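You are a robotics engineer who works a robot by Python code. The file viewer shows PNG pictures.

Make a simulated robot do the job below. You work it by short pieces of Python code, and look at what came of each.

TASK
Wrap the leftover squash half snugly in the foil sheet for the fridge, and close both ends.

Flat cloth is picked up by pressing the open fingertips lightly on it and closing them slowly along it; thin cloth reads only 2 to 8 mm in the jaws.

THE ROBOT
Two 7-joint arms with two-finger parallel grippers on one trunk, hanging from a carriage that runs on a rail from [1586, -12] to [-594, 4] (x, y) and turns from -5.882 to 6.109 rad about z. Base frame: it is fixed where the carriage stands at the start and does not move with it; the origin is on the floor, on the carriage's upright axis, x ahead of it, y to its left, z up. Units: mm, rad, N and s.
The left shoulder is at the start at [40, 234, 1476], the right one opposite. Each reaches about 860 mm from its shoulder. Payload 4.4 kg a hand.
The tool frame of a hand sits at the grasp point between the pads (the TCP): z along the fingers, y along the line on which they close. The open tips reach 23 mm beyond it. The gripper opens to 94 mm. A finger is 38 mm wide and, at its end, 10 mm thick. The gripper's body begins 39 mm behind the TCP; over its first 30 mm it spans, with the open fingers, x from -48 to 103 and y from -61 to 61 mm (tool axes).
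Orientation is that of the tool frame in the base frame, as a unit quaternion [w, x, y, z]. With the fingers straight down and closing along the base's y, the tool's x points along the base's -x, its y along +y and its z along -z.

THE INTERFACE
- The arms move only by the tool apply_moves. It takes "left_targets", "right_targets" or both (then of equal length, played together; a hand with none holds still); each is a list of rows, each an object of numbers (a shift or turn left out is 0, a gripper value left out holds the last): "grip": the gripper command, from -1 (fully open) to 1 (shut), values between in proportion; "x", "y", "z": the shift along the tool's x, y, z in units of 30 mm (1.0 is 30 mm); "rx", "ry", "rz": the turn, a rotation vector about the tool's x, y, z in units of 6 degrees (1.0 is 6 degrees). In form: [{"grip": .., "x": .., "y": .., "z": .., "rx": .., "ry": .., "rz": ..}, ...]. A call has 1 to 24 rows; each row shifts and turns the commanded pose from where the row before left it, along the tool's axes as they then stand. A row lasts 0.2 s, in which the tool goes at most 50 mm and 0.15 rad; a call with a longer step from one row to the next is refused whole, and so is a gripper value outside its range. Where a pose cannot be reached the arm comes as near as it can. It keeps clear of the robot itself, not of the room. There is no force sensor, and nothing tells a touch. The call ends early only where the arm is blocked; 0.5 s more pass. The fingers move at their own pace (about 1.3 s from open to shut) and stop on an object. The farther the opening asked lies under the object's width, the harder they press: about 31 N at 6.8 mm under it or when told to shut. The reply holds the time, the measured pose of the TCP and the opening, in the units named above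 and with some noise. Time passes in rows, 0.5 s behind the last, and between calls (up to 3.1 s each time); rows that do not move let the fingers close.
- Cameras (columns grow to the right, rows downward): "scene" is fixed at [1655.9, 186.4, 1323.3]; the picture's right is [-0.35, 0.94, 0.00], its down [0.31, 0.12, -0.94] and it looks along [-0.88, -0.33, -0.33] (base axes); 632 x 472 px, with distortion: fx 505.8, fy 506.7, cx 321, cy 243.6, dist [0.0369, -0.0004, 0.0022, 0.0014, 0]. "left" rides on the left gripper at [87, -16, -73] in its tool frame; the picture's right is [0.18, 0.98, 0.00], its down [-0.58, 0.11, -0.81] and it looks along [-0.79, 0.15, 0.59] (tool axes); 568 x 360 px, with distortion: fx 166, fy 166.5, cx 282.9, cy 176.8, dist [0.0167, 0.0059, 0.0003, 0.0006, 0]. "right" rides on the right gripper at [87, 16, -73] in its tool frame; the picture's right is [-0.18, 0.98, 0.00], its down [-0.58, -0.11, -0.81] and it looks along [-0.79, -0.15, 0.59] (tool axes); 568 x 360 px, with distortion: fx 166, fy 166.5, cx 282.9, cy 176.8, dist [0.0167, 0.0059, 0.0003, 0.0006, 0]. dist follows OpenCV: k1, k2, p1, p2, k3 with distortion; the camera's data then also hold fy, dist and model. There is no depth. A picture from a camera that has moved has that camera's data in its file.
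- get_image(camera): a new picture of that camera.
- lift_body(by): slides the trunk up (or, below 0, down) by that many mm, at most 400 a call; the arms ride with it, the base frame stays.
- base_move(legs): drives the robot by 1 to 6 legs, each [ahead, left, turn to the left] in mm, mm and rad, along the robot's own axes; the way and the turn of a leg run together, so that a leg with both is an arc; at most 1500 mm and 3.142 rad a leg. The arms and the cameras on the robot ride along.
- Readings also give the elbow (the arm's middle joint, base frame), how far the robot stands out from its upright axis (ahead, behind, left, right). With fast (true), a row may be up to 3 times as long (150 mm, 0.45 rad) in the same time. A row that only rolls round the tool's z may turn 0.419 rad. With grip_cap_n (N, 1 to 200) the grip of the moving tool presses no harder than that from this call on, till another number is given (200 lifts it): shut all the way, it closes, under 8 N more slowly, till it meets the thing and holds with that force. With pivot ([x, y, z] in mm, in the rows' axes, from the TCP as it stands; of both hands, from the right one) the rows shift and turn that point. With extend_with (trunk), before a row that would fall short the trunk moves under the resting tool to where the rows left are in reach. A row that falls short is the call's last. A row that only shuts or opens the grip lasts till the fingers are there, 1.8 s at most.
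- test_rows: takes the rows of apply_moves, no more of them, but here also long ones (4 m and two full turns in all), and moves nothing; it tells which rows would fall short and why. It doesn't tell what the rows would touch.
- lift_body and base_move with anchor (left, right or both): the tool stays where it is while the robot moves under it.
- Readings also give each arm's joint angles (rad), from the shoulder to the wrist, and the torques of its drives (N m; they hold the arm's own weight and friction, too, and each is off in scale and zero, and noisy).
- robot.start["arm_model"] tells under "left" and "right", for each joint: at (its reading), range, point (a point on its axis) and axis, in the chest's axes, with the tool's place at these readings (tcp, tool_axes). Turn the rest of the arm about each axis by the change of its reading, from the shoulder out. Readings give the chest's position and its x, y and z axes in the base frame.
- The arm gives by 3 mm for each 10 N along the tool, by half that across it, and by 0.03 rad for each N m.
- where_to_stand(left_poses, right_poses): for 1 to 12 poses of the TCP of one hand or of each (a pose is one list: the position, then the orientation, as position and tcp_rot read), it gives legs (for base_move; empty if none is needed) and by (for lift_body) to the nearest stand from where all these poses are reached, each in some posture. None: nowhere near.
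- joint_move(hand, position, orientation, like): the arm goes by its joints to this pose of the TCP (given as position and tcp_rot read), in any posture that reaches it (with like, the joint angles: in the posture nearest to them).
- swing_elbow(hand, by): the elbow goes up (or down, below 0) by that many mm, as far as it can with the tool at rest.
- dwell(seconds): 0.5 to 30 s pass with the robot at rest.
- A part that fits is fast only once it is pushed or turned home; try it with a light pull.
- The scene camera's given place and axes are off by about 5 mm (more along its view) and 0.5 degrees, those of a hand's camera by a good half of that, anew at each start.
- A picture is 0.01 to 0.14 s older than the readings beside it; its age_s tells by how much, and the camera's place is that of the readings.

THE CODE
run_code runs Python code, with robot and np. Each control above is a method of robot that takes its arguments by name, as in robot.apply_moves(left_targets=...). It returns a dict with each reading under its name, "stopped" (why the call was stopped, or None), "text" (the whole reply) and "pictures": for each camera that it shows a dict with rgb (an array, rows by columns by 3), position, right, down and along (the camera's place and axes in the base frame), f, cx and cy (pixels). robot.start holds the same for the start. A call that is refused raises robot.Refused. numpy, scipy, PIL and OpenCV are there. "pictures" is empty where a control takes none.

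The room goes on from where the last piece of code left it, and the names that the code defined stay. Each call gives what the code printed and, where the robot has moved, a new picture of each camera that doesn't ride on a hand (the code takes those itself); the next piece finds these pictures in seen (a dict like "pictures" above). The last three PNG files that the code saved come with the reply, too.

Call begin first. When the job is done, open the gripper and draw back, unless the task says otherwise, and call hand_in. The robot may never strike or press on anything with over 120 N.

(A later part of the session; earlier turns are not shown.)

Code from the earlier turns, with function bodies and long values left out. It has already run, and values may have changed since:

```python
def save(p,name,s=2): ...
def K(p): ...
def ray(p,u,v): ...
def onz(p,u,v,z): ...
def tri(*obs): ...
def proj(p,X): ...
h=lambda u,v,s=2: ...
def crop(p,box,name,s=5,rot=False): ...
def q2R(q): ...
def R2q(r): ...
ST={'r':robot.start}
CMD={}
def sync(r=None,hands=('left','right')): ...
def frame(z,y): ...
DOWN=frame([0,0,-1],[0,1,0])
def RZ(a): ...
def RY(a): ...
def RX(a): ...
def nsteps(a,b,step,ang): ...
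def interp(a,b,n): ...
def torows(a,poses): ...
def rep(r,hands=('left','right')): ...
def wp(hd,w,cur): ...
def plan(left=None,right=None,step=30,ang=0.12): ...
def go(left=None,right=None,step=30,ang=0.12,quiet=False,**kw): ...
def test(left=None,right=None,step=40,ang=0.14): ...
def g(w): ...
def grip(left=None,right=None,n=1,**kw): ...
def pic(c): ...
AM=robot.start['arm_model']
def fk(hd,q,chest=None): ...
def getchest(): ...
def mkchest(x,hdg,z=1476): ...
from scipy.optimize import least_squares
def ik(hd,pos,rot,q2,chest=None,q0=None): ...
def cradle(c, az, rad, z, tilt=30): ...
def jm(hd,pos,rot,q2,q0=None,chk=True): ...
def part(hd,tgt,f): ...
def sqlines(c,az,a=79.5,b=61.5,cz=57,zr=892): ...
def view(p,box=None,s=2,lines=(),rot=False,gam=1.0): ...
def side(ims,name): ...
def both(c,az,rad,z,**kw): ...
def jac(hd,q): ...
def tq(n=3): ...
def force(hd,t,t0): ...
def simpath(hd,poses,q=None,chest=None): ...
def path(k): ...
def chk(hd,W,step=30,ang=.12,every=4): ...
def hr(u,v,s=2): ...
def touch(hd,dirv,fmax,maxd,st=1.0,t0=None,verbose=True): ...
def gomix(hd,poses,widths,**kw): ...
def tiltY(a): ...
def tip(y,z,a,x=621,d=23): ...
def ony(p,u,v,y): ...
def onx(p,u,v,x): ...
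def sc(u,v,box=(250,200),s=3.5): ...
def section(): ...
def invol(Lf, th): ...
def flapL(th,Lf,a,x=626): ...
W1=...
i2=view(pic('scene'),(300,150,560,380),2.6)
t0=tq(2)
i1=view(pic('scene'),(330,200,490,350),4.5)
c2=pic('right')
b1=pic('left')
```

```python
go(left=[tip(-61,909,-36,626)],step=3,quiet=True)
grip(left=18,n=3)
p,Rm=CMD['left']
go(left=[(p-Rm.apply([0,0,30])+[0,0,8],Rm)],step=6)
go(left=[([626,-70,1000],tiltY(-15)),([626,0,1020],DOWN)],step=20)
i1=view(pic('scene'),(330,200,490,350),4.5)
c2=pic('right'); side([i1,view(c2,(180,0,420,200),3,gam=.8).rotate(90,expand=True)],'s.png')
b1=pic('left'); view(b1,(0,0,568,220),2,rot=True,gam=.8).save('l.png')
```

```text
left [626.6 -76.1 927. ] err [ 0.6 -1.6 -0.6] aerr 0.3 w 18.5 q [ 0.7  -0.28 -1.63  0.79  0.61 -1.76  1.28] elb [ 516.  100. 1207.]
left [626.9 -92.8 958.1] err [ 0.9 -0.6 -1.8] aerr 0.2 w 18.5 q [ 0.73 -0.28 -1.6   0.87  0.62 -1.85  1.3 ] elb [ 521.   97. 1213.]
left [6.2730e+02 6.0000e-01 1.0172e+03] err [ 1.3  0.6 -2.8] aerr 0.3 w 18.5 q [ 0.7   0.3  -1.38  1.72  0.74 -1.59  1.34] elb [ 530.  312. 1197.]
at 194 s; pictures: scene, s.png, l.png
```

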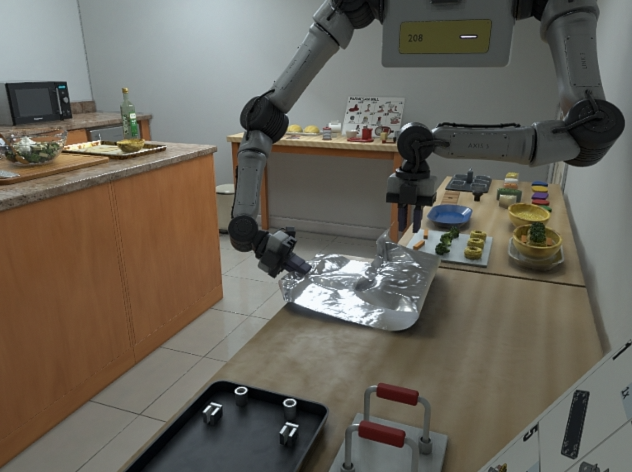

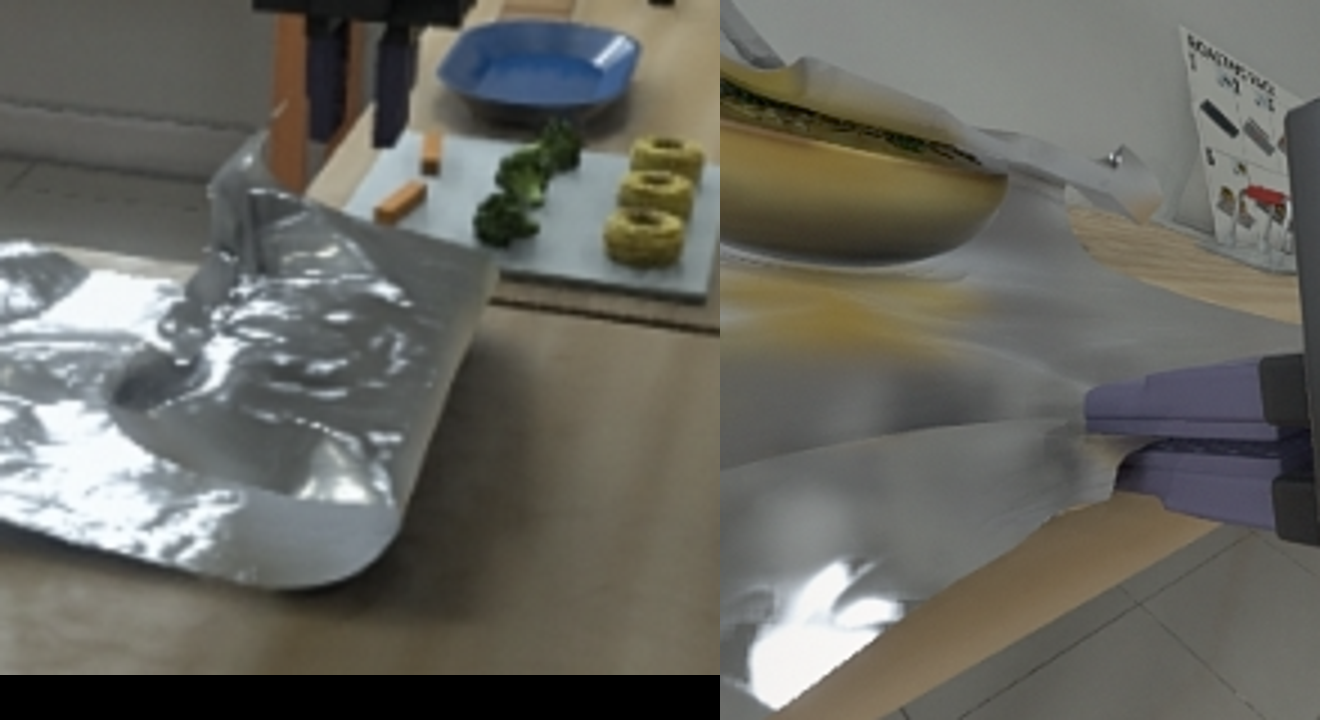

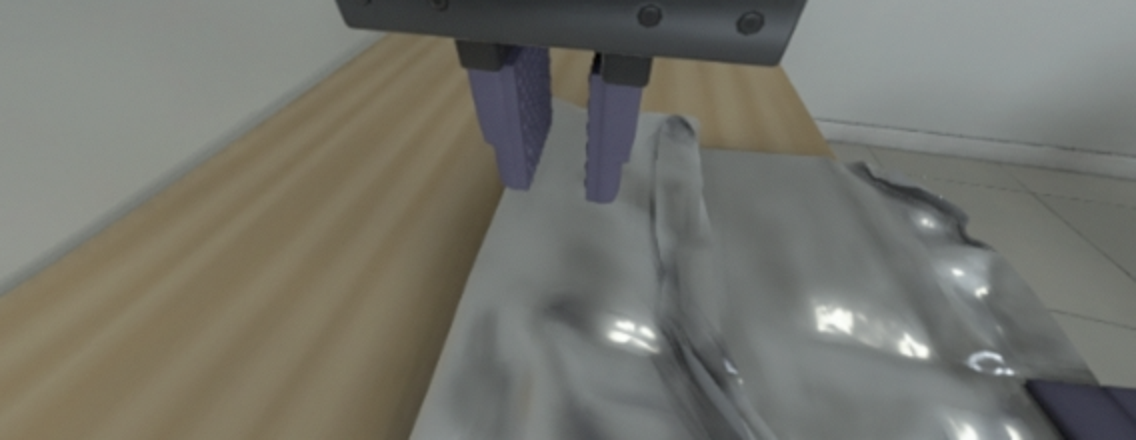

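```python
r=robot.swing_elbow(hand='left',by=-70); ST['r']=r; rep(r,['left'])
W=[([520,-10,1050],DOWN)]; chk('left',W); test(left=W)
```

```text
left [ 627.6   -0.  1017.4] err [ 1.6 -0.  -2.6] aerr 0.3 w 18.5 q [ 0.36  0.15 -0.93  1.72  0.38 -1.81  0.99] elb [ 440.  262. 1132.]
left n 4 max elb y 269.0 max wrist y -3.0 min margin [1.36 0.56 1.53 0.48 2.5  0.03 1.86] end [ 0.21  0.17 -1.04  2.03  0.29 -1.97  1.14] [ 382.  269. 1112.]
left every row is in reach
at 196 s; pictures: scene
```

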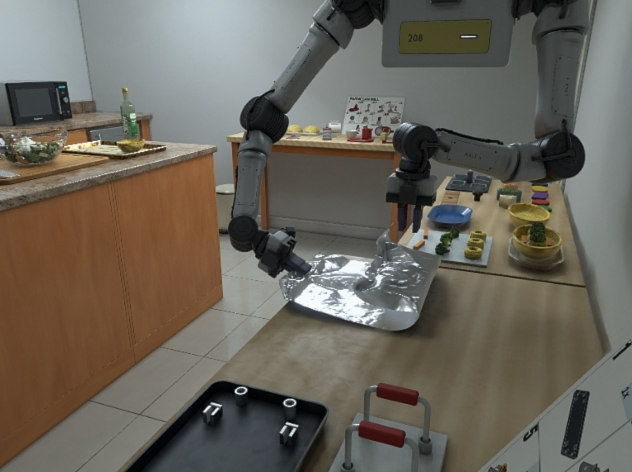

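```python
def gol(W,right=None,ymax=300,**kw):
    P=plan(left=W,step=30,ang=.12)['left']; o=simpath('left',P); lo,hi=np.array(AM['left']['range']).T
    my=max(p[3][1] for q,p in o); mg=np.min([np.minimum(q-lo,hi-q) for q,p in o],0)
    if my>ymax or mg.min()<0.07: raise RuntimeError('left path unsafe: elbow y %.0f margins %s'%(my,mg.round(2)))
    return go(left=W,right=right,**kw)
gol([([520,-10,1030],RY(-10)*DOWN)],step=20)
d1=pic('left')
gol([([450,-10,1020],RY(-15)*DOWN)],step=20)
gol([([440,-10,960],RY(-15)*DOWN)],step=20) if False else None
d2=pic('left')
view(d1,(60,0,508,200),2.5,rot=True,gam=.8).save('l1.png');view(d2,(60,0,508,200),2.5,rot=True,gam=.8).save('l2.png')
```

```text
left [ 520.6  -10.9 1028.4] err [ 0.6 -0.9 -1.6] aerr 0.1 w 18.5 q [ 0.18  0.21 -1.11  2.02  0.1  -1.83  1.15] elb [ 371.  285. 1113.]
left [ 451.8  -11.8 1017.4] err [ 1.8 -1.8 -2.6] aerr 0.1 w 18.5 q [ 0.07  0.26 -1.27  2.1  -0.12 -1.8   1.25] elb [ 327.  297. 1106.]
at 200 s; pictures: scene, l1.png, l2.png
```

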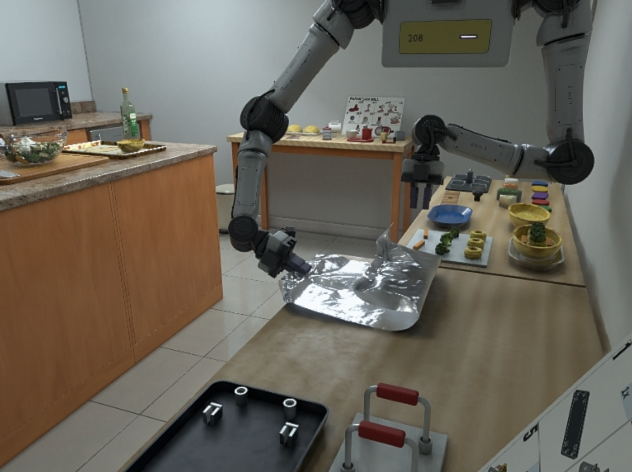

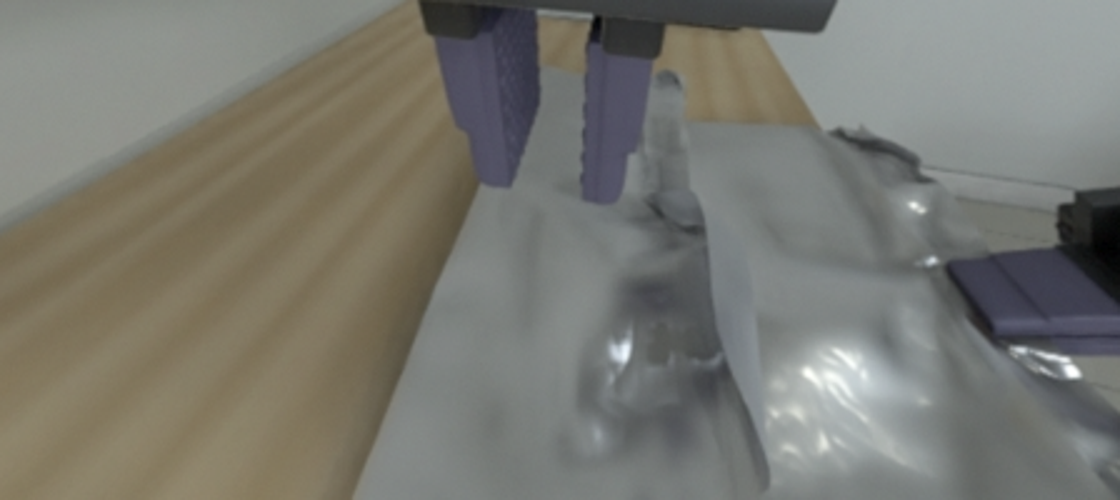

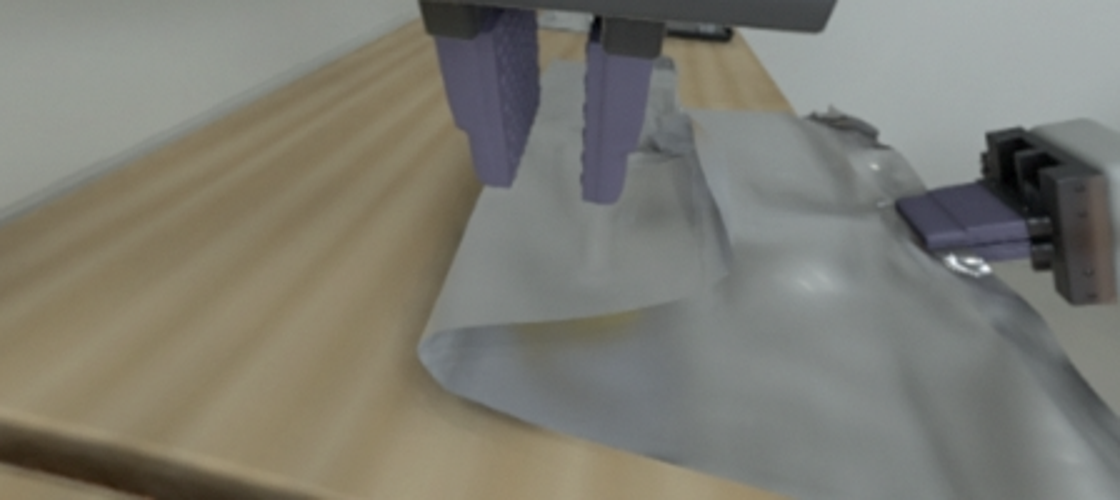

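```python
gol([([450,60,1030],RY(-15)*DOWN)],step=20,ymax=325) if False else None
q,e,el,wr=ik('left',np.array([420,200,1030.]),RZ(-30)*RY(-15)*DOWN,0.03); print(q,e,el,wr)
S2=np.array([625,-11.])
SEC=section(); SEC[16:22,1]+=np.array([2,5,3,3,3,2]); CUM=np.r_[0,np.cumsum(np.linalg.norm(np.diff(SEC,axis=0),axis=1))]
def flapR(th,Lf,a,x=624):
    u,z=invol(Lf,th); return tip(S2[1]-u,z,a,x)
W2=[flapR(th,Lf,a) for th,Lf,a in ((10,229,-65),(20,229,-62),(35,229,-55),(50,229,-42),(65,229,-28),(80,229,-14),(95,229,0),(110,229,10),(125,230,20),(140,230,28),(155,231,34),(168,232,38),(180,233,40))]
for w in W2: print(w[0].round())
chk('right',W2)
```

```text
[-0.75  0.03 -0.06  2.44  0.1  -1.45 -0.46] 0.0 [  57.  242. 1179.] [ 384.  221. 1186.]
[ 624. -258.  883.]
[ 624. -248.  917.]
[ 624. -223.  965.]
[ 624. -187. 1005.]
[ 624. -146. 1031.]
[ 624. -104. 1045.]
[ 624.  -63. 1047.]
[ 624.  -26. 1040.]
[ 624.    9. 1024.]
[ 624.   36. 1000.]
[624.  57. 972.]
[624.  66. 949.]
[624.  70. 929.]
right n 26 max elb y -79.0 max wrist y 174.0 min margin [1.51 0.04 0.52 0.54 0.42 0.3  1.37] end [ 0.86 -0.36 -2.04  0.72  1.07 -1.67  1.39] [ 538.  -79. 1241.]
at 200 s; pictures: none, as the robot has not moved
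```

```python
jm('left',[420,190,1040],RZ(-35)*RY(-10)*DOWN,0.03)
test(right=W2)
go(right=W2[:4],step=8)
i1=view(pic('scene'),(270,150,530,380),2.6)
go(right=W2[4:7],step=8)
i2=view(pic('scene'),(270,150,530,380),2.6)
side([i1,i2],'s.png')
view(pic('left'),(0,0,568,220),2,rot=True,gam=.8).save('l.png')
view(pic('right'),(0,0,568,220),2,rot=True,gam=.8).save('r.png')
```

```text
ik [-0.7   0.03 -0.12  2.46  0.03 -1.61 -0.5 ] 0.0 [  73.  240. 1167.] [ 397.  206. 1200.]
max y elbow/wrist/tcp 298.0 205.0 189.0 min z 1018.0
left [ 419.3  189.9 1039.2] err [-0.7 -0.1 -0.8] aerr 0.1 w 18.5 q [-0.7   0.06 -0.13  2.46  0.04 -1.6  -0.47] elb [  73.  250. 1168.]
right every row is in reach
right [ 624.9 -186.4 1005.6] err [0.9 1.  1. ] aerr 0.3 w 1.6 q [ 0.78  0.94 -1.6   1.79  1.65 -0.52  0.49] elb [ 466. -520. 1299.]
right [ 625.1  -61.5 1048.2] err [1.1 1.6 0.8] aerr 0.2 w 1.6 q [ 1.04  0.46 -1.74  1.9   0.98 -1.37  1.54] elb [ 590. -374. 1292.]
at 215 s; pictures: scene, s.png, l.png, r.png
```

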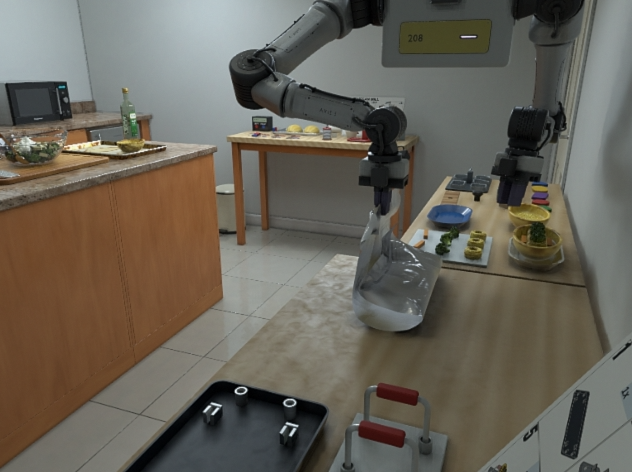

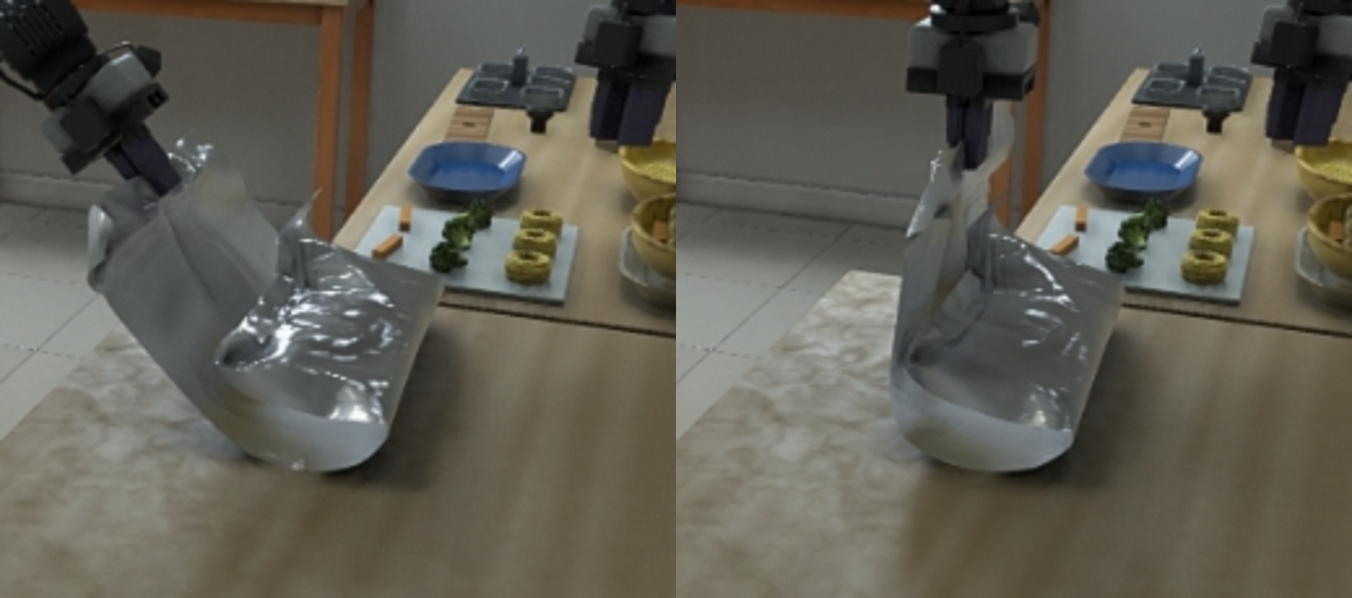

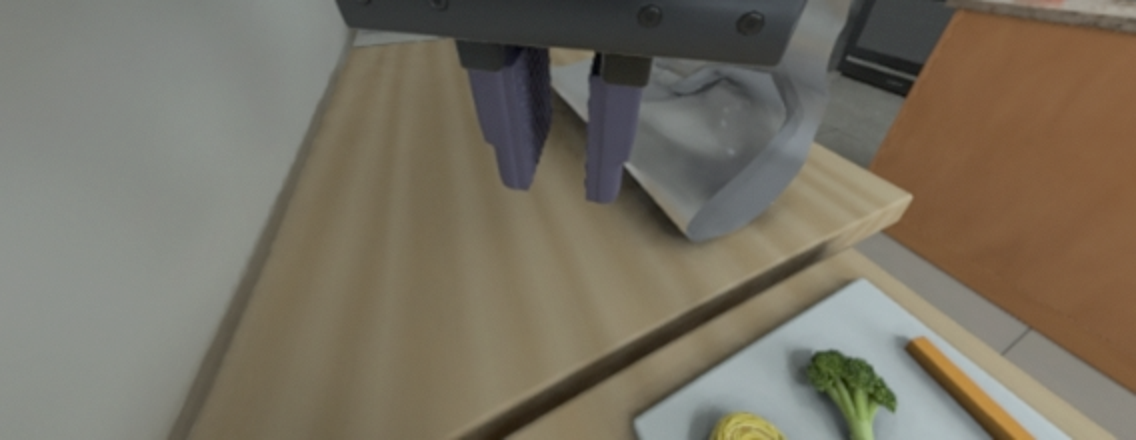

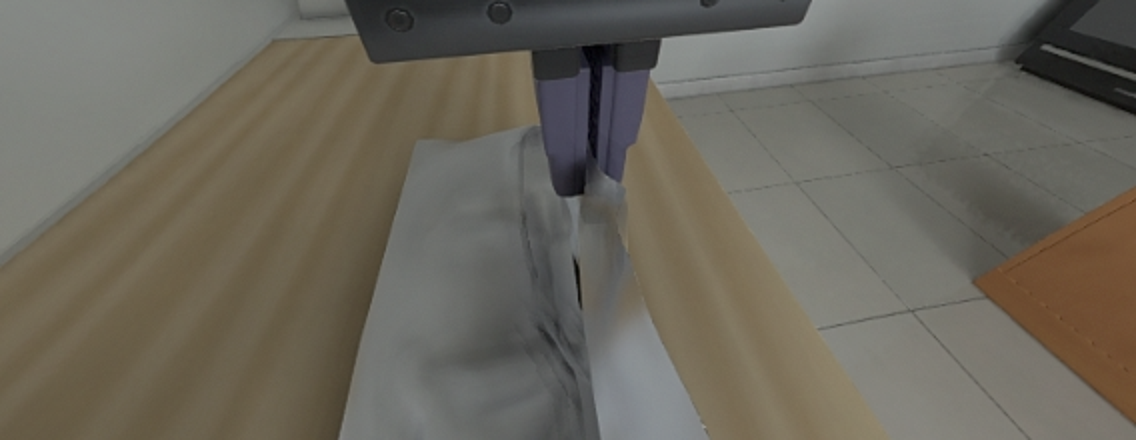

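```python
go(right=W2[7:10],step=8)
i1=view(pic('scene'),(320,180,520,350),3.4)
go(right=W2[10:12],step=6)
i2=view(pic('scene'),(320,180,520,350),3.4)
side([i1,i2],'s.png')
view(pic('left'),(0,0,568,220),2,rot=True,gam=.8).save('l.png')
view(pic('right'),(0,0,568,220),2,rot=True,gam=.8).save('r.png')
```

```text
right [ 623.5   38.9 1000.4] err [-0.5  2.7  0.4] aerr 0.2 w 1.6 q [ 1.   -0.05 -1.87  1.34  1.05 -1.72  1.58] elb [ 599. -187. 1270.]
right [624.3  67.7 949.8] err [0.3 1.4 0.8] aerr 0.3 w 1.6 q [ 0.89 -0.29 -1.95  0.89  1.01 -1.73  1.44] elb [ 552. -102. 1247.]
at 222 s; pictures: scene, s.png, l.png, r.png
```

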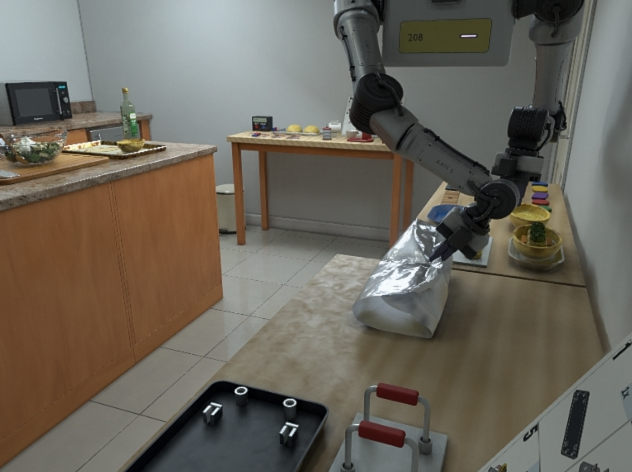

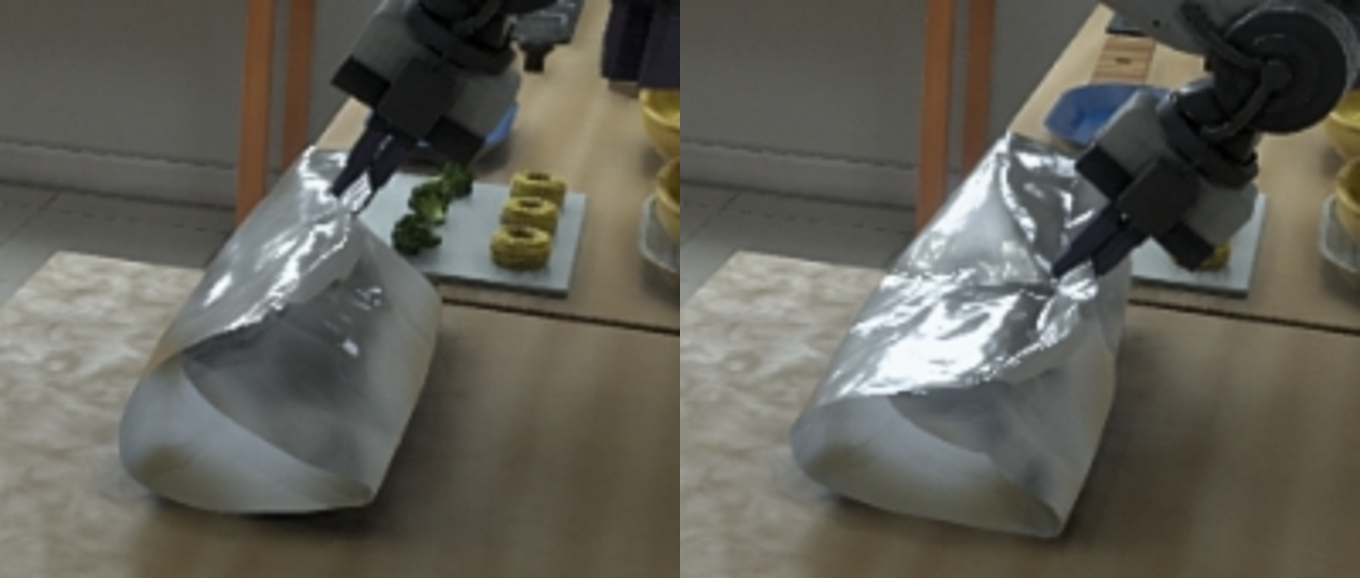

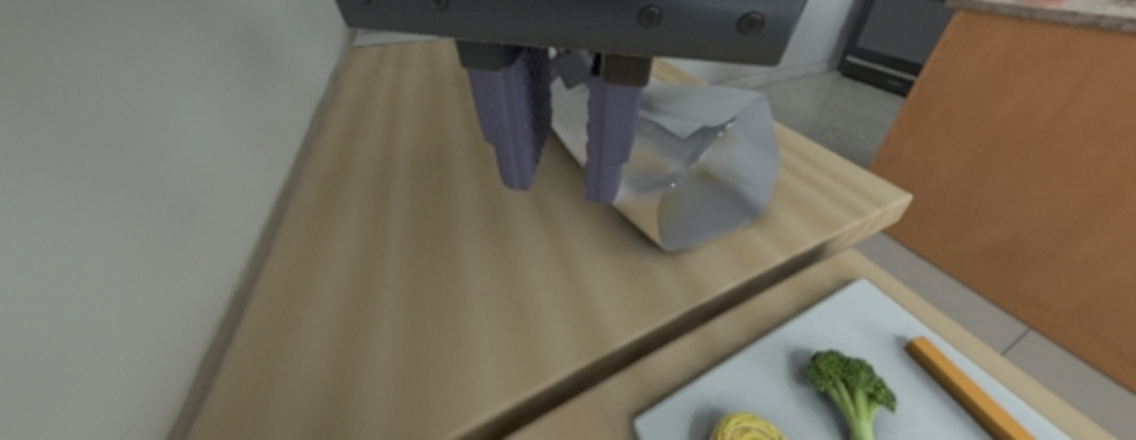

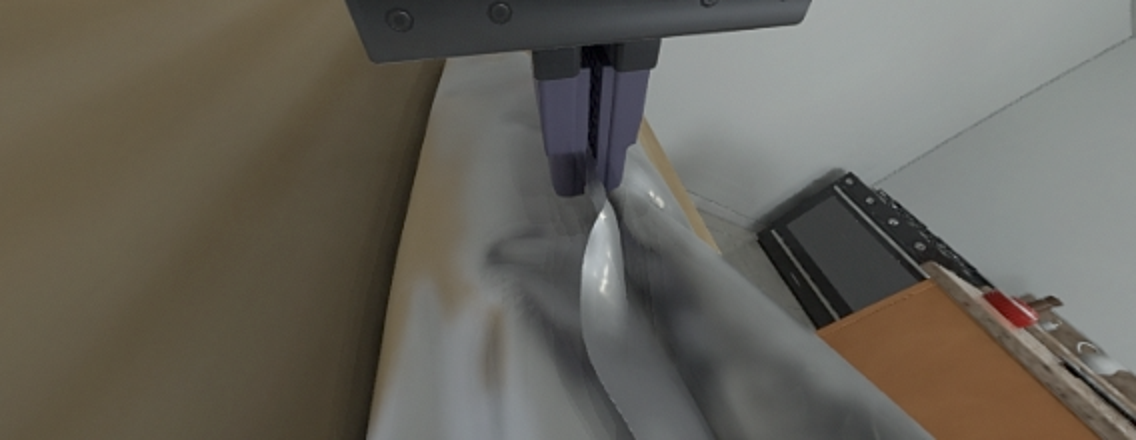

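```python
go(right=W2[10:3:-1],step=10)
go(right=W2[3::-1],step=10)
c3=pic('scene'); view(c3,(270,200,490,350),5).save('s.png')
gol([([520,60,1030],RY(-10)*DOWN)],step=20,ymax=310)
d1=pic('left'); view(d1,(0,0,568,220),2,rot=True,gam=.8).save('l.png')
c2=pic('right'); view(c2,(120,0,420,200),3,gam=.8).rotate(90,expand=True).save('r.png')
```

```text
right [ 625.1 -143.8 1032.7] err [1.1 2.5 1.5] aerr 0.4 w 1.6 q [ 0.92  0.84 -1.67  1.94  1.14 -0.77  1.12] elb [ 508. -493. 1308.]
right [ 623.2 -255.8  884.4] err [-0.8  2.   1.7] aerr 0.5 w 1.6 q [ 0.37  0.7  -1.14  1.02  2.47 -1.   -0.68] elb [ 410. -455. 1195.]
Traceback (most recent call last):
  File "code48", line 5, in <module>
    gol([([520,60,1030],RY(-10)*DOWN)],step=20,ymax=310)
    ~~~^^^^^^^^^^^^^^^^^^^^^^^^^^^^^^^^^^^^^^^^^^^^^^^^^
  File "code44", line 5, in gol
    if my>ymax or mg.min()<0.07: raise RuntimeError('left path unsafe: elbow y %.0f margins %s'%(my,mg.round(2)))
                                 ^^^^^^^^^^^^^^^^^^^^^^^^^^^^^^^^^^^^^^^^^^^^^^^^^^^^^^^^^^^^^^^^^^^^^^^^^^^^^^^^
RuntimeError: left path unsafe: elbow y 219 margins [ 0.5  -0.    2.27  0.09  2.37  0.37  2.6 ]
at 234 s; pictures: scene, s.png
```

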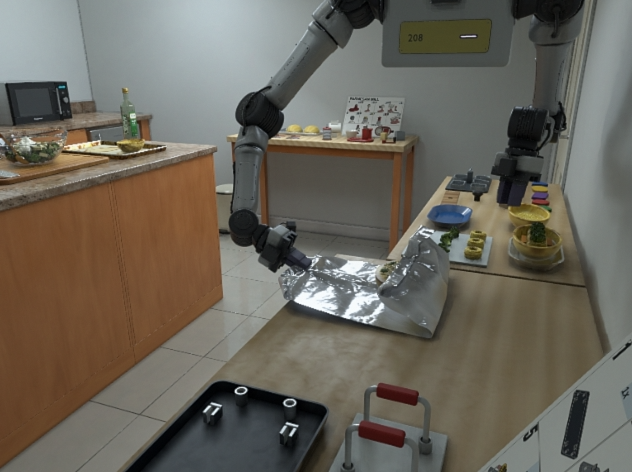

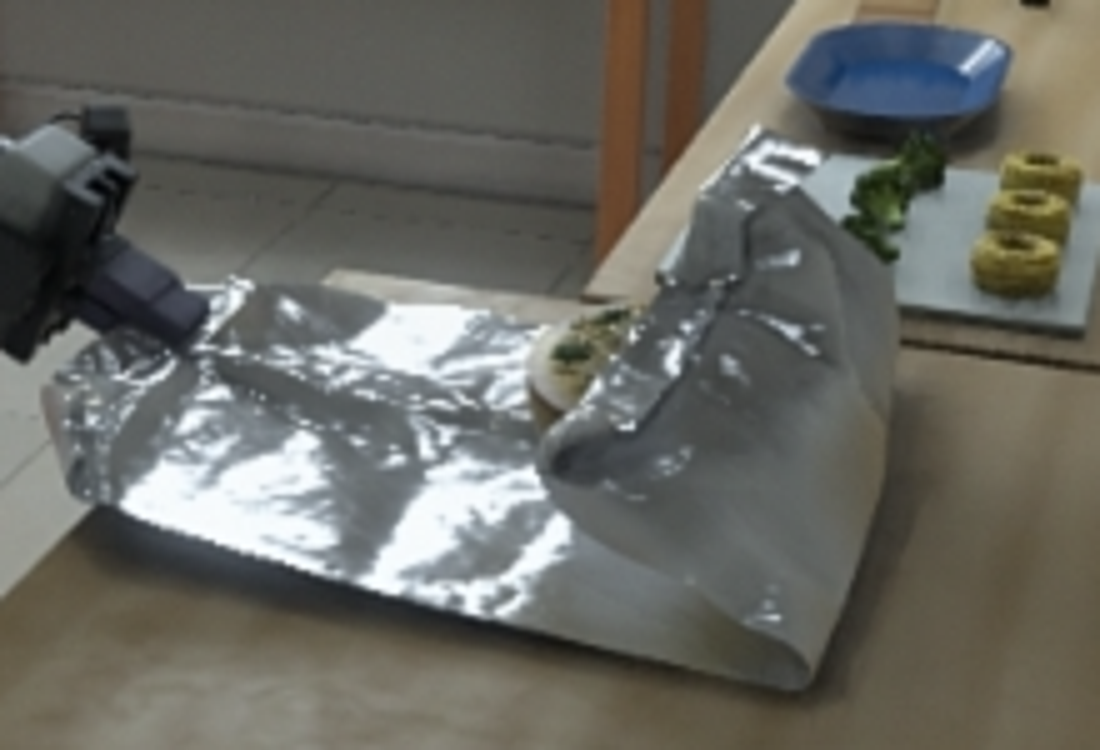

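```python
jm('left',[560,20,1040],RY(-8)*DOWN,0.05,q0=[0.1,0.05,-0.7,1.9,0.1,-1.8,0.8])
d1=pic('left'); view(d1,(100,0,468,200),3,rot=True,gam=.8).save('l1.png')
gol([([640,-40,990],RY(-5)*DOWN)],step=20)
d2=pic('left'); view(d2,(100,0,468,200),3,rot=True,gam=.8).save('l2.png')
c2=pic('right'); view(c2,(120,0,420,200),3,gam=.8).rotate(90,expand=True).save('r.png')
```

```text
ik [-0.01  0.05 -0.73  2.03 -0.07 -1.88  0.71] 0.0 [ 309.  231. 1099.] [ 537.   20. 1200.]
max y elbow/wrist/tcp 252.0 208.0 191.0 min z 1029.0
left [ 560.4   19.1 1039.8] err [ 0.4 -0.9 -0.2] aerr 0.2 w 18.5 q [-0.02  0.04 -0.72  2.02 -0.08 -1.87  0.7 ] elb [ 306.  224. 1101.]
left [639.6 -39.3 990.5] err [-0.4  0.7  0.5] aerr 0.3 w 18.5 q [ 0.17 -0.12 -0.68  1.57 -0.04 -1.71  0.68] elb [ 375.  168. 1115.]
at 239 s; pictures: scene, l1.png, l2.png, r.png
```

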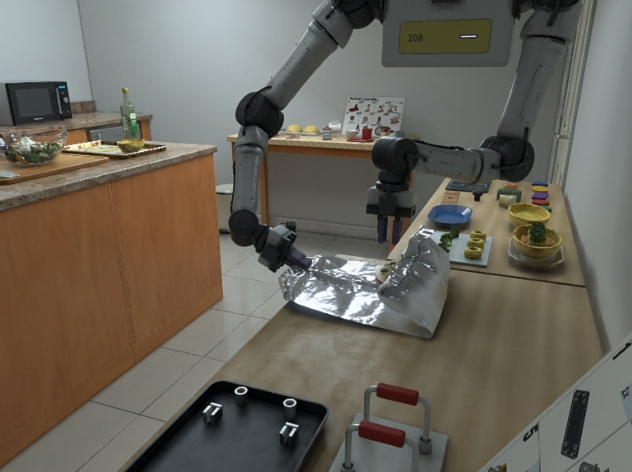

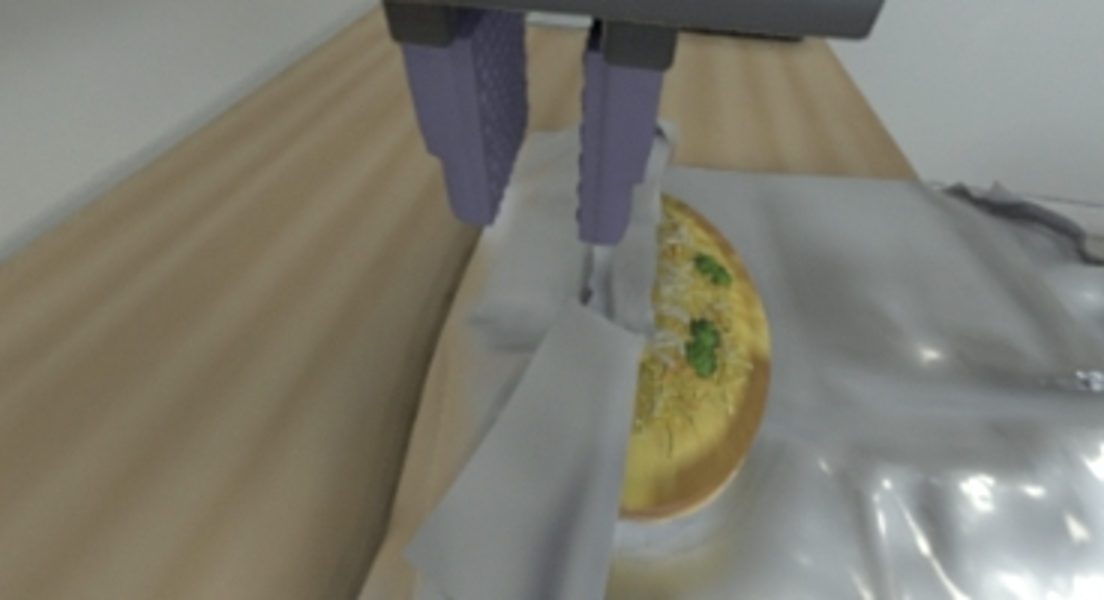

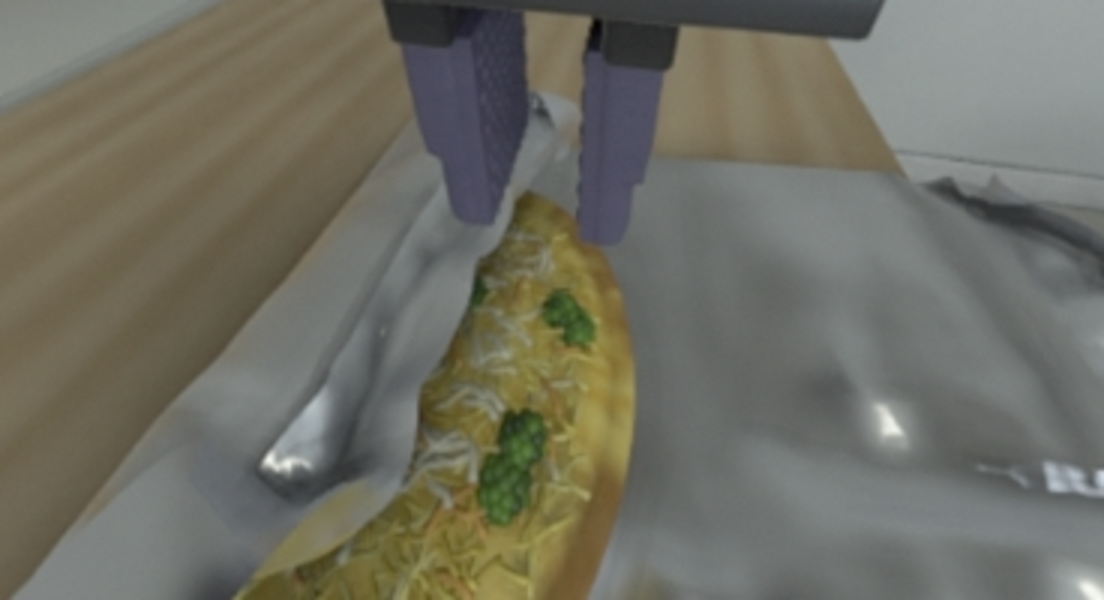

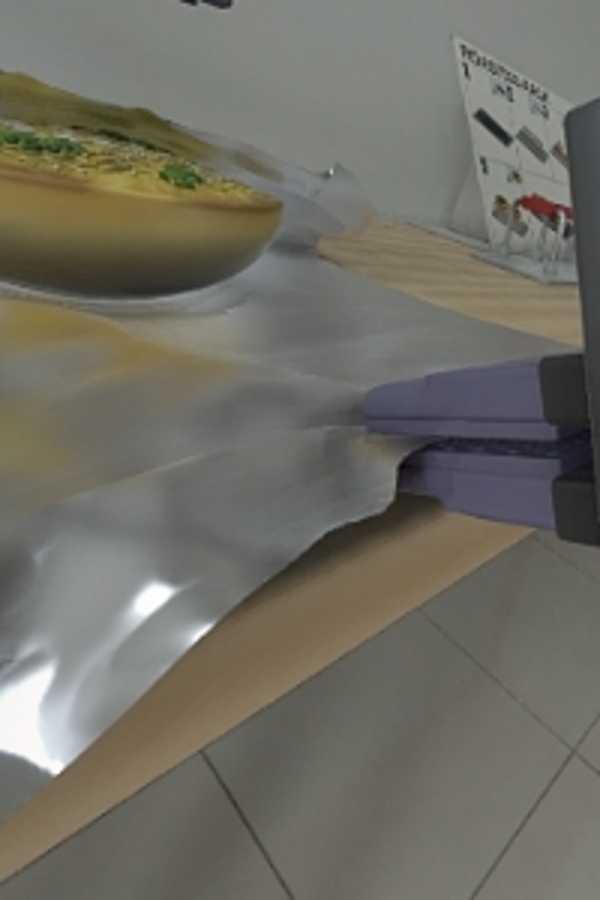

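```python
def hr3(u,v,box=(100,0,468,200),s=3):
    a,b=h((box[2]-box[0])*s-1-u,(box[3]-box[1])*s-1-v,s); return a+box[0],b+box[1]
print(tri((d1,*hr3(583,303)),(d2,*hr3(370,478))))
print(tri((d1,*hr3(583,303)),(c3,*sc(742,275,(270,200),5))))
print(tri((d1,*hr3(405,555)),(c3,*sc(822,152,(270,200),5))))
print(tri((d1,*hr3(587,297)),(d2,*hr3(260,468))))
print(tri((d1,*hr3(703,347)),(d2,*hr3(510,465))))
W=[([630,40,1010],tiltY(20)),tip(85,945,50,630)]
chk('left',W); test(left=W)
```

```text
(array([595. ,   4.2, 910.1]), [11.4, 11.4])
(array([592.3,  14.8, 925.4]), [2.4, 2.4])
(array([503.1,  37.9, 958.4]), [1.6, 1.6])
(array([580. ,   7.9, 940.6]), [4.2, 4.2])
(array([598.2, -36.9, 905. ]), [0.1, 0.1])
left n 8 max elb y 268.0 max wrist y 227.0 min margin [1.11 0.34 1.96 0.7  1.89 0.3  2.38] end [-0.04  0.1  -0.13  1.6   0.97 -1.45  0.07] [ 308.  268. 1101.]
left every row is in reach
at 241 s; pictures: scene
```

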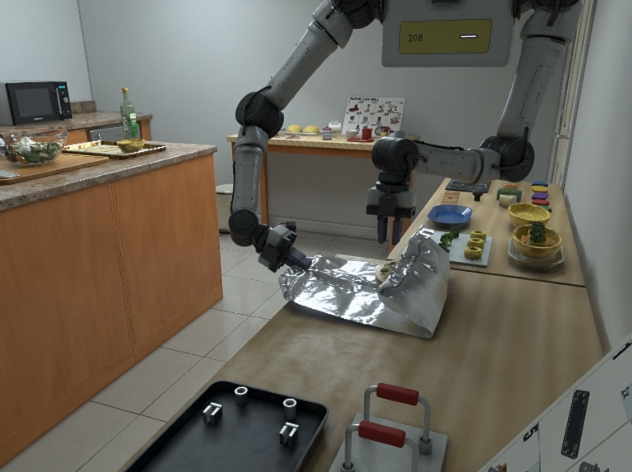

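```python
gol(W,step=20)
d3=pic('left'); view(d3,(130,0,450,220),3,gam=.8).rotate(-90,expand=True).save('l1.png')
gol([tip(85,945,50,570)],step=20)
d4=pic('left'); view(d4,(130,0,450,220),3,gam=.8).rotate(-90,expand=True).save('l2.png')
c3=pic('scene'); view(c3,(350,200,490,350),7).save('s.png')
```

```text
left [630.9 103.8 959.6] err [ 0.9  1.2 -0.2] aerr 0.2 w 18.5 q [-0.04  0.1  -0.13  1.6   0.97 -1.46  0.07] elb [ 306.  268. 1098.]
left [568.7 103.1 959.4] err [-1.3  0.5 -0.4] aerr 0.2 w 18.5 q [-0.19  0.12 -0.13  1.75  0.96 -1.43  0.08] elb [ 248.  273. 1102.]
at 245 s; pictures: scene, l1.png, l2.png, s.png
```

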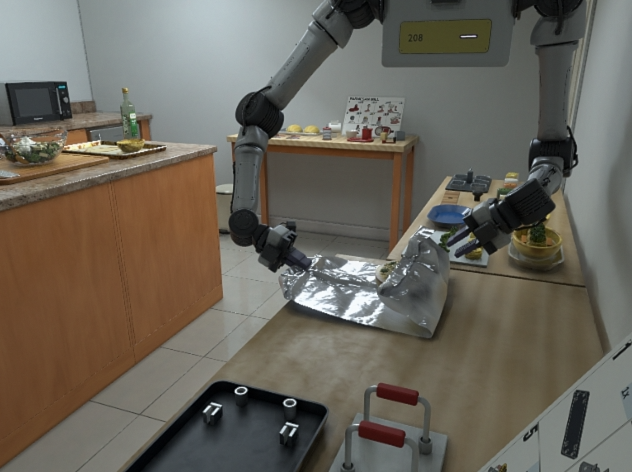

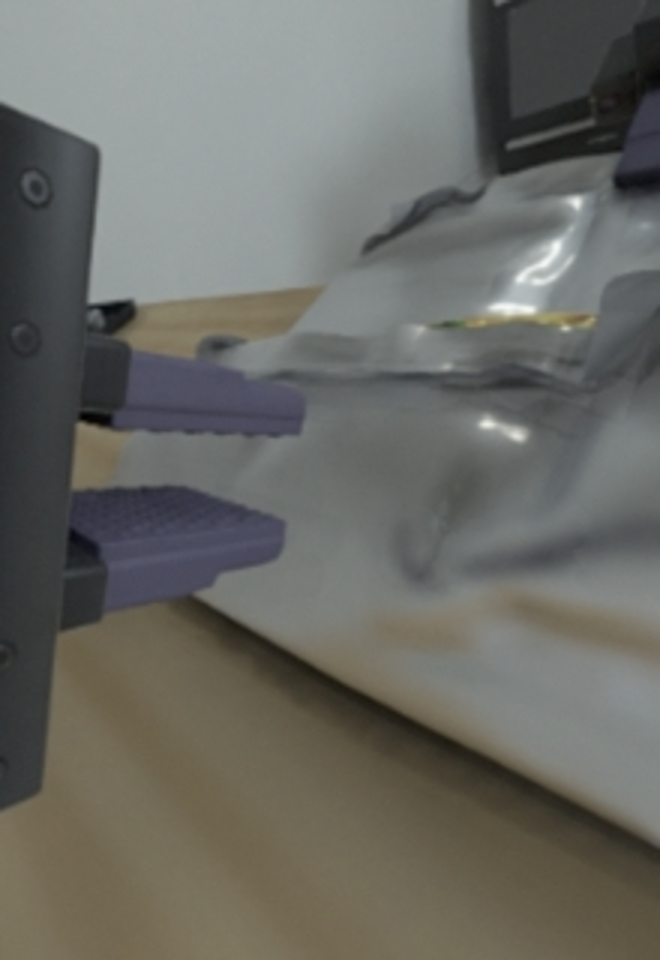

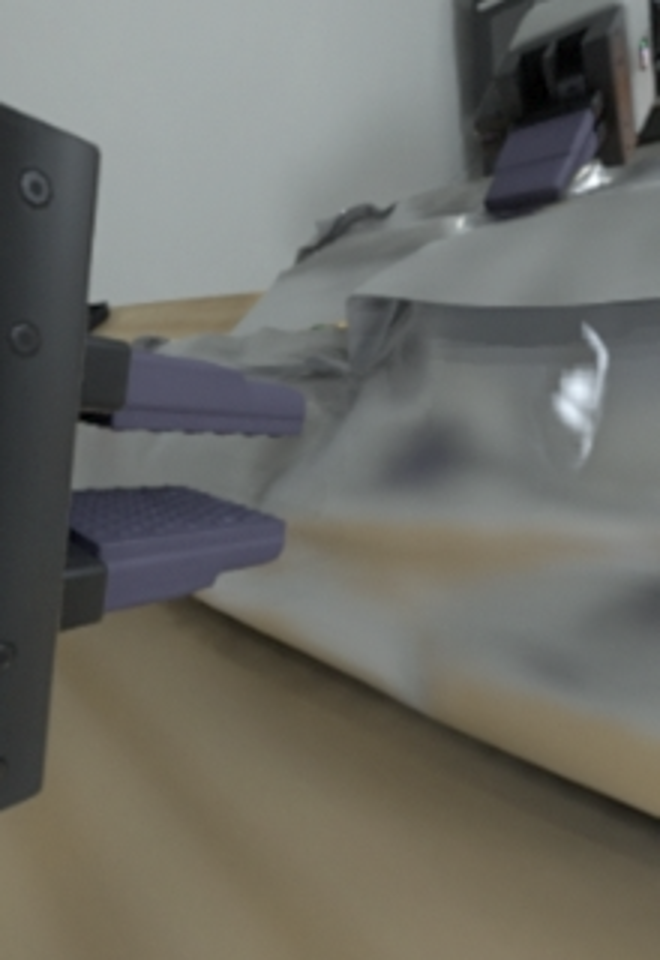

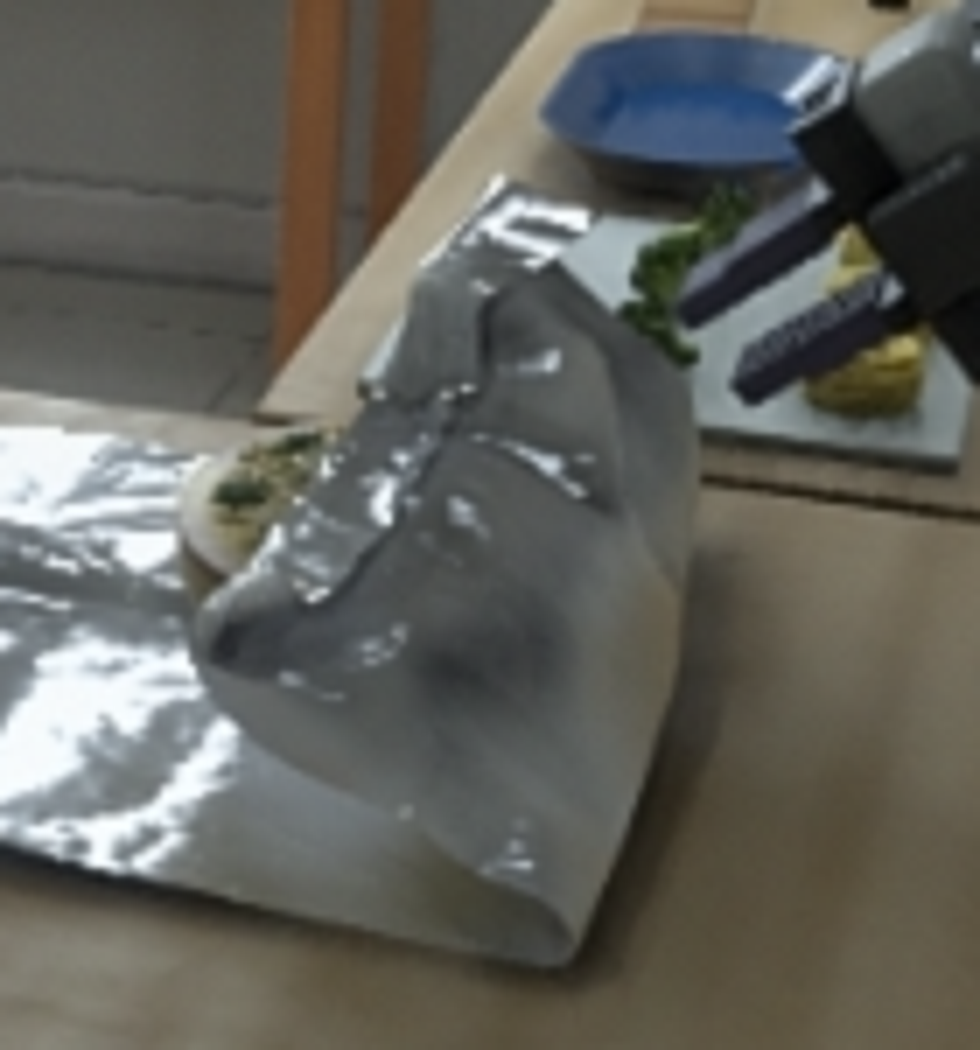

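```python
def cw(x,y,box=(130,0,450,220),s=3):  # point in a picture turned by -90
    H=(box[3]-box[1])*s; u,v=h(y,H-1-x,s); return u+box[0],v+box[1]
s7=lambda u,v: sc(u,v,(350,200),7)
print('notch top',tri((d4,*cw(350,297)),(d3,*cw(612,277)),(d1,*hr3(583,303)),(c3,*s7(490,290))))
print('notch bot',tri((d4,*cw(350,372)),(d3,*cw(590,385)),(c3,*s7(470,392))))
print('corner',tri((d1,*hr3(405,555)),(c3,*s7(600,215))))
print('edge mid',tri((d3,*cw(440,376)),(c3,*s7(405,510))), [onx(d3,*cw(440,376),x) for x in (620,640,660)],[onx(c3,*s7(405,510),x) for x in (620,640,660,680)])
print([onx(d4,*cw(655,298),x) for x in (500,520,540)])
print([onx(d4,*cw(500,305),x) for x in (520,540,560)])
for u,v in ((420,700),(200,600)): print([onz(d4,*cw(u,v),z).round() for z in (845,860)])
print(onx(c3,*s7(575,960),793),onx(c3,*s7(690,420),462))
```

```text
notch top (array([575.2,  13.7, 950.7]), [0.6, 1.7, 2.7, 2.4])
notch bot (array([581.8,  12.1, 920.4]), [1.1, 1.7, 1.8])
corner (array([503.2,  39.5, 957.7]), [0.2, 0.2])
edge mid (array([626.9,  -3. , 901.2]), [8.9, 8.9]) [array([620. ,   1.3, 914.9]), array([640. , -37.3, 887.4]), array([660. , -75.9, 859.9])] [array([620. ,   1.1, 891. ]), array([640. ,   4.7, 899.3]), array([660. ,   8.3, 907.7]), array([680. ,  11.9, 916. ])]
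[array([500. ,  64.1, 971.8]), array([520. , -36.1, 916.3]), array([ 540. , -136.3,  860.8])]
[array([520. ,  55.5, 967.4]), array([540. ,   5.1, 939.8]), array([560. , -45.2, 912.1])]
[array([541.,  76., 845.]), array([536.,  82., 860.])]
[array([631.,  85., 845.]), array([619.,  90., 860.])]
[793.   84.7 840.5] [462.   70.2 873.5]
at 245 s; pictures: none, as the robot has not moved
```

```python
gol([([600,90,1020],tiltY(20)),([620,20,1020],DOWN)],step=20)
r=robot.base_move(legs=[[70,0,0]],anchor='both'); ST['r']=r; rep(r); print(r['robot x, y, heading'],r['chest position'])
W=[([610,-50,1010],tiltY(-20)),tip(-75,945,-45,610)]
chk('left',W); test(left=W)
```

```text
left [ 620.2   20.7 1020.5] err [0.2 0.7 0.5] aerr 0.1 w 18.5 q [ 0.13 -0.01 -0.63  1.78  0.08 -1.9   0.65] elb [ 362.  210. 1107.]
left [ 619.4   20.3 1019.1] err [-0.6  0.3 -0.9] aerr 0.0 w 18.5 q [-0.02  0.03 -0.7   1.96  0.01 -1.92  0.7 ] elb [ 376.  225. 1101.]
right [ 623.6 -255.9  883.9] err [-0.4  1.9  1.2] aerr 0.5 w 1.6 q [ 0.23  0.81 -1.14  1.23  2.49 -0.88 -0.73] elb [ 436. -488. 1206.]
[320.4, -1.4, -0.003] [320.0, -3.1, 1474.1]
left n 7 max elb y 201.0 max wrist y -22.0 min margin [ 1.17  0.03  1.55  0.64  2.45 -0.13  2.04] end [ 0.23 -0.37 -1.02  1.02 -0.41 -2.12  0.96] [ 453.   72. 1147.]
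left every row is in reach
at 251 s; pictures: scene
```

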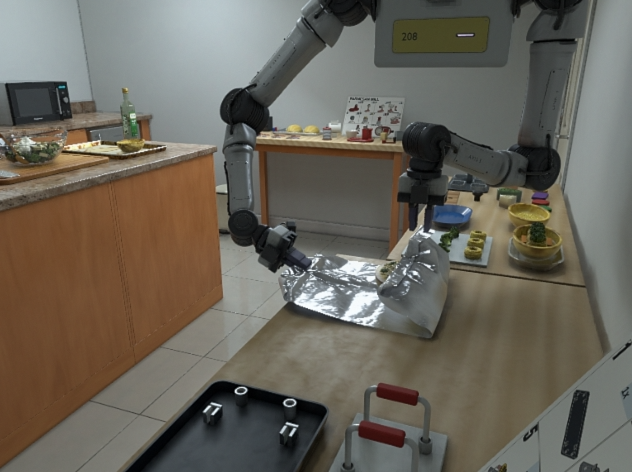

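```python
tg=(np.array([610,-90,985.]),tiltY(-22))
for q3 in (-0.9,-1.2,-1.57,-1.9):
    m=AM['left'];lo,hi=np.array(m['range']).T
    def f(q):
        p,Rm,_=fk('left',q); return np.r_[p-tg[0],200*(Rm.inv()*tg[1]).as_rotvec(),100*(q[2]-q3)]
    s=least_squares(f,np.array([0.4,-0.1,q3,1.4,0.2,-1.8,1.1]),bounds=(lo,hi)); print(s.x.round(2),s.cost.round(2),fk('left',s.x)[2][3].round())
```

```text
[ 0.09 -0.27 -0.9   1.44 -0.35 -2.    0.84] 0.0 [ 412.  109. 1122.]
[ 0.34 -0.12 -1.22  1.44  0.15 -2.01  1.2 ] 19.36 [ 494.  157. 1131.]
[ 0.64 -0.07 -1.57  1.44  0.62 -1.91  1.53] 0.0 [ 580.  172. 1175.]
[ 0.91 -0.12 -1.9   1.44  0.99 -1.68  1.76] 0.0 [ 644.  157. 1239.]
at 251 s; pictures: none, as the robot has not moved
```

```python
def jmq(hd,pos,rot,q,zmin=960):
    q=np.array(q,float); qa=np.array(ST['r'][hd+'_joint angles'])
    tr=[fk(hd,qa+(q-qa)*t) for t in np.linspace(0,1,11)]
    ye,zm=max(t[2][3][1] for t in tr),min(t[0][2] for t in tr)
    print('max elbow y',ye.round(),'max wrist y',max(t[2][5][1] for t in tr).round(),'min z',zm.round(),'tcp',[t[0].round().tolist() for t in tr[2:9:3]])
    assert ye<305 and zm>zmin
    r=robot.joint_move(hand=hd,position=[float(v) for v in pos],orientation=R2q(rot),like=[float(v) for v in q]); ST['r']=r
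    CMD[hd]=(np.array(pos,float),rot); rep(r,[hd]); return r
def ik3(hd,pos,rot,q3,q0=None,chest=None):
    lo,hi=np.array(AM[hd]['range']).T
    def f(q):
        p,Rm,_=fk(hd,q,chest); return np.r_[p-pos,200*(Rm.inv()*rot).as_rotvec(),100*(q[2]-q3)]
    q0=np.array(ST['r'][hd+'_joint angles'] if q0 is None else q0,float)
    s=least_squares(f,np.clip(q0,lo+1e-3,hi-1e-3),bounds=(lo,hi)); pts=fk(hd,s.x,chest)[2]
    print(hd,s.x.round(2),'res %.1f'%np.linalg.norm(s.fun[:6]),'elb',pts[3].round(),'wr',pts[5].round()); return s.x
tg=(np.array([610,-90,1000.]),tiltY(-22))
q=ik3('left',*tg,-2.0,[0.91,-0.12,-1.9,1.44,0.99,-1.68,1.76])
jmq('left',*tg,q)
grip(left=50)
gol([tip(-70,950,-50,610)],step=15)
d3=pic('left'); view(d3,(130,0,450,220),3,gam=.8).rotate(90,expand=True).save('l1.png')
c3=pic('scene'); view(c3,(330,200,490,350),6).save('s.png')
```

```text
left [ 1.02 -0.15 -2.    1.48  1.13 -1.61  1.83] res 0.0 elb [ 666.  147. 1273.] wr [ 610. -151. 1150.]
max elbow y 224.0 max wrist y 20.0 min z 1000.0 tcp [[618.0, -79.0, 1047.0], [582.0, -154.0, 1056.0], [573.0, -139.0, 1023.0]]
left [609.  -90.5 999.6] err [-1.  -0.5 -0.4] aerr 0.2 w 18.5 q [ 1.01 -0.15 -1.99  1.48  1.12 -1.61  1.82] elb [ 665.  149. 1272.]
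left [609.  -90.5 999.6] err [-1.  -0.5 -0.4] aerr 0.2 w 50.2 q [ 1.01 -0.15 -1.99  1.48  1.12 -1.61  1.82] elb [ 665.  149. 1272.]
Traceback (most recent call last):
  File "code55", line 21, in <module>
    gol([tip(-70,950,-50,610)],step=15)
    ~~~^^^^^^^^^^^^^^^^^^^^^^^^^^^^^^^^
  File "code44", line 5, in gol
    if my>ymax or mg.min()<0.07: raise RuntimeError('left path unsafe: elbow y %.0f margins %s'%(my,mg.round(2)))
                                 ^^^^^^^^^^^^^^^^^^^^^^^^^^^^^^^^^^^^^^^^^^^^^^^^^^^^^^^^^^^^^^^^^^^^^^^^^^^^^^^^
RuntimeError: left path unsafe: elbow y 131 margins [1.97 0.   0.41 0.93 1.63 0.11 1.2 ]
at 256 s; pictures: scene
```

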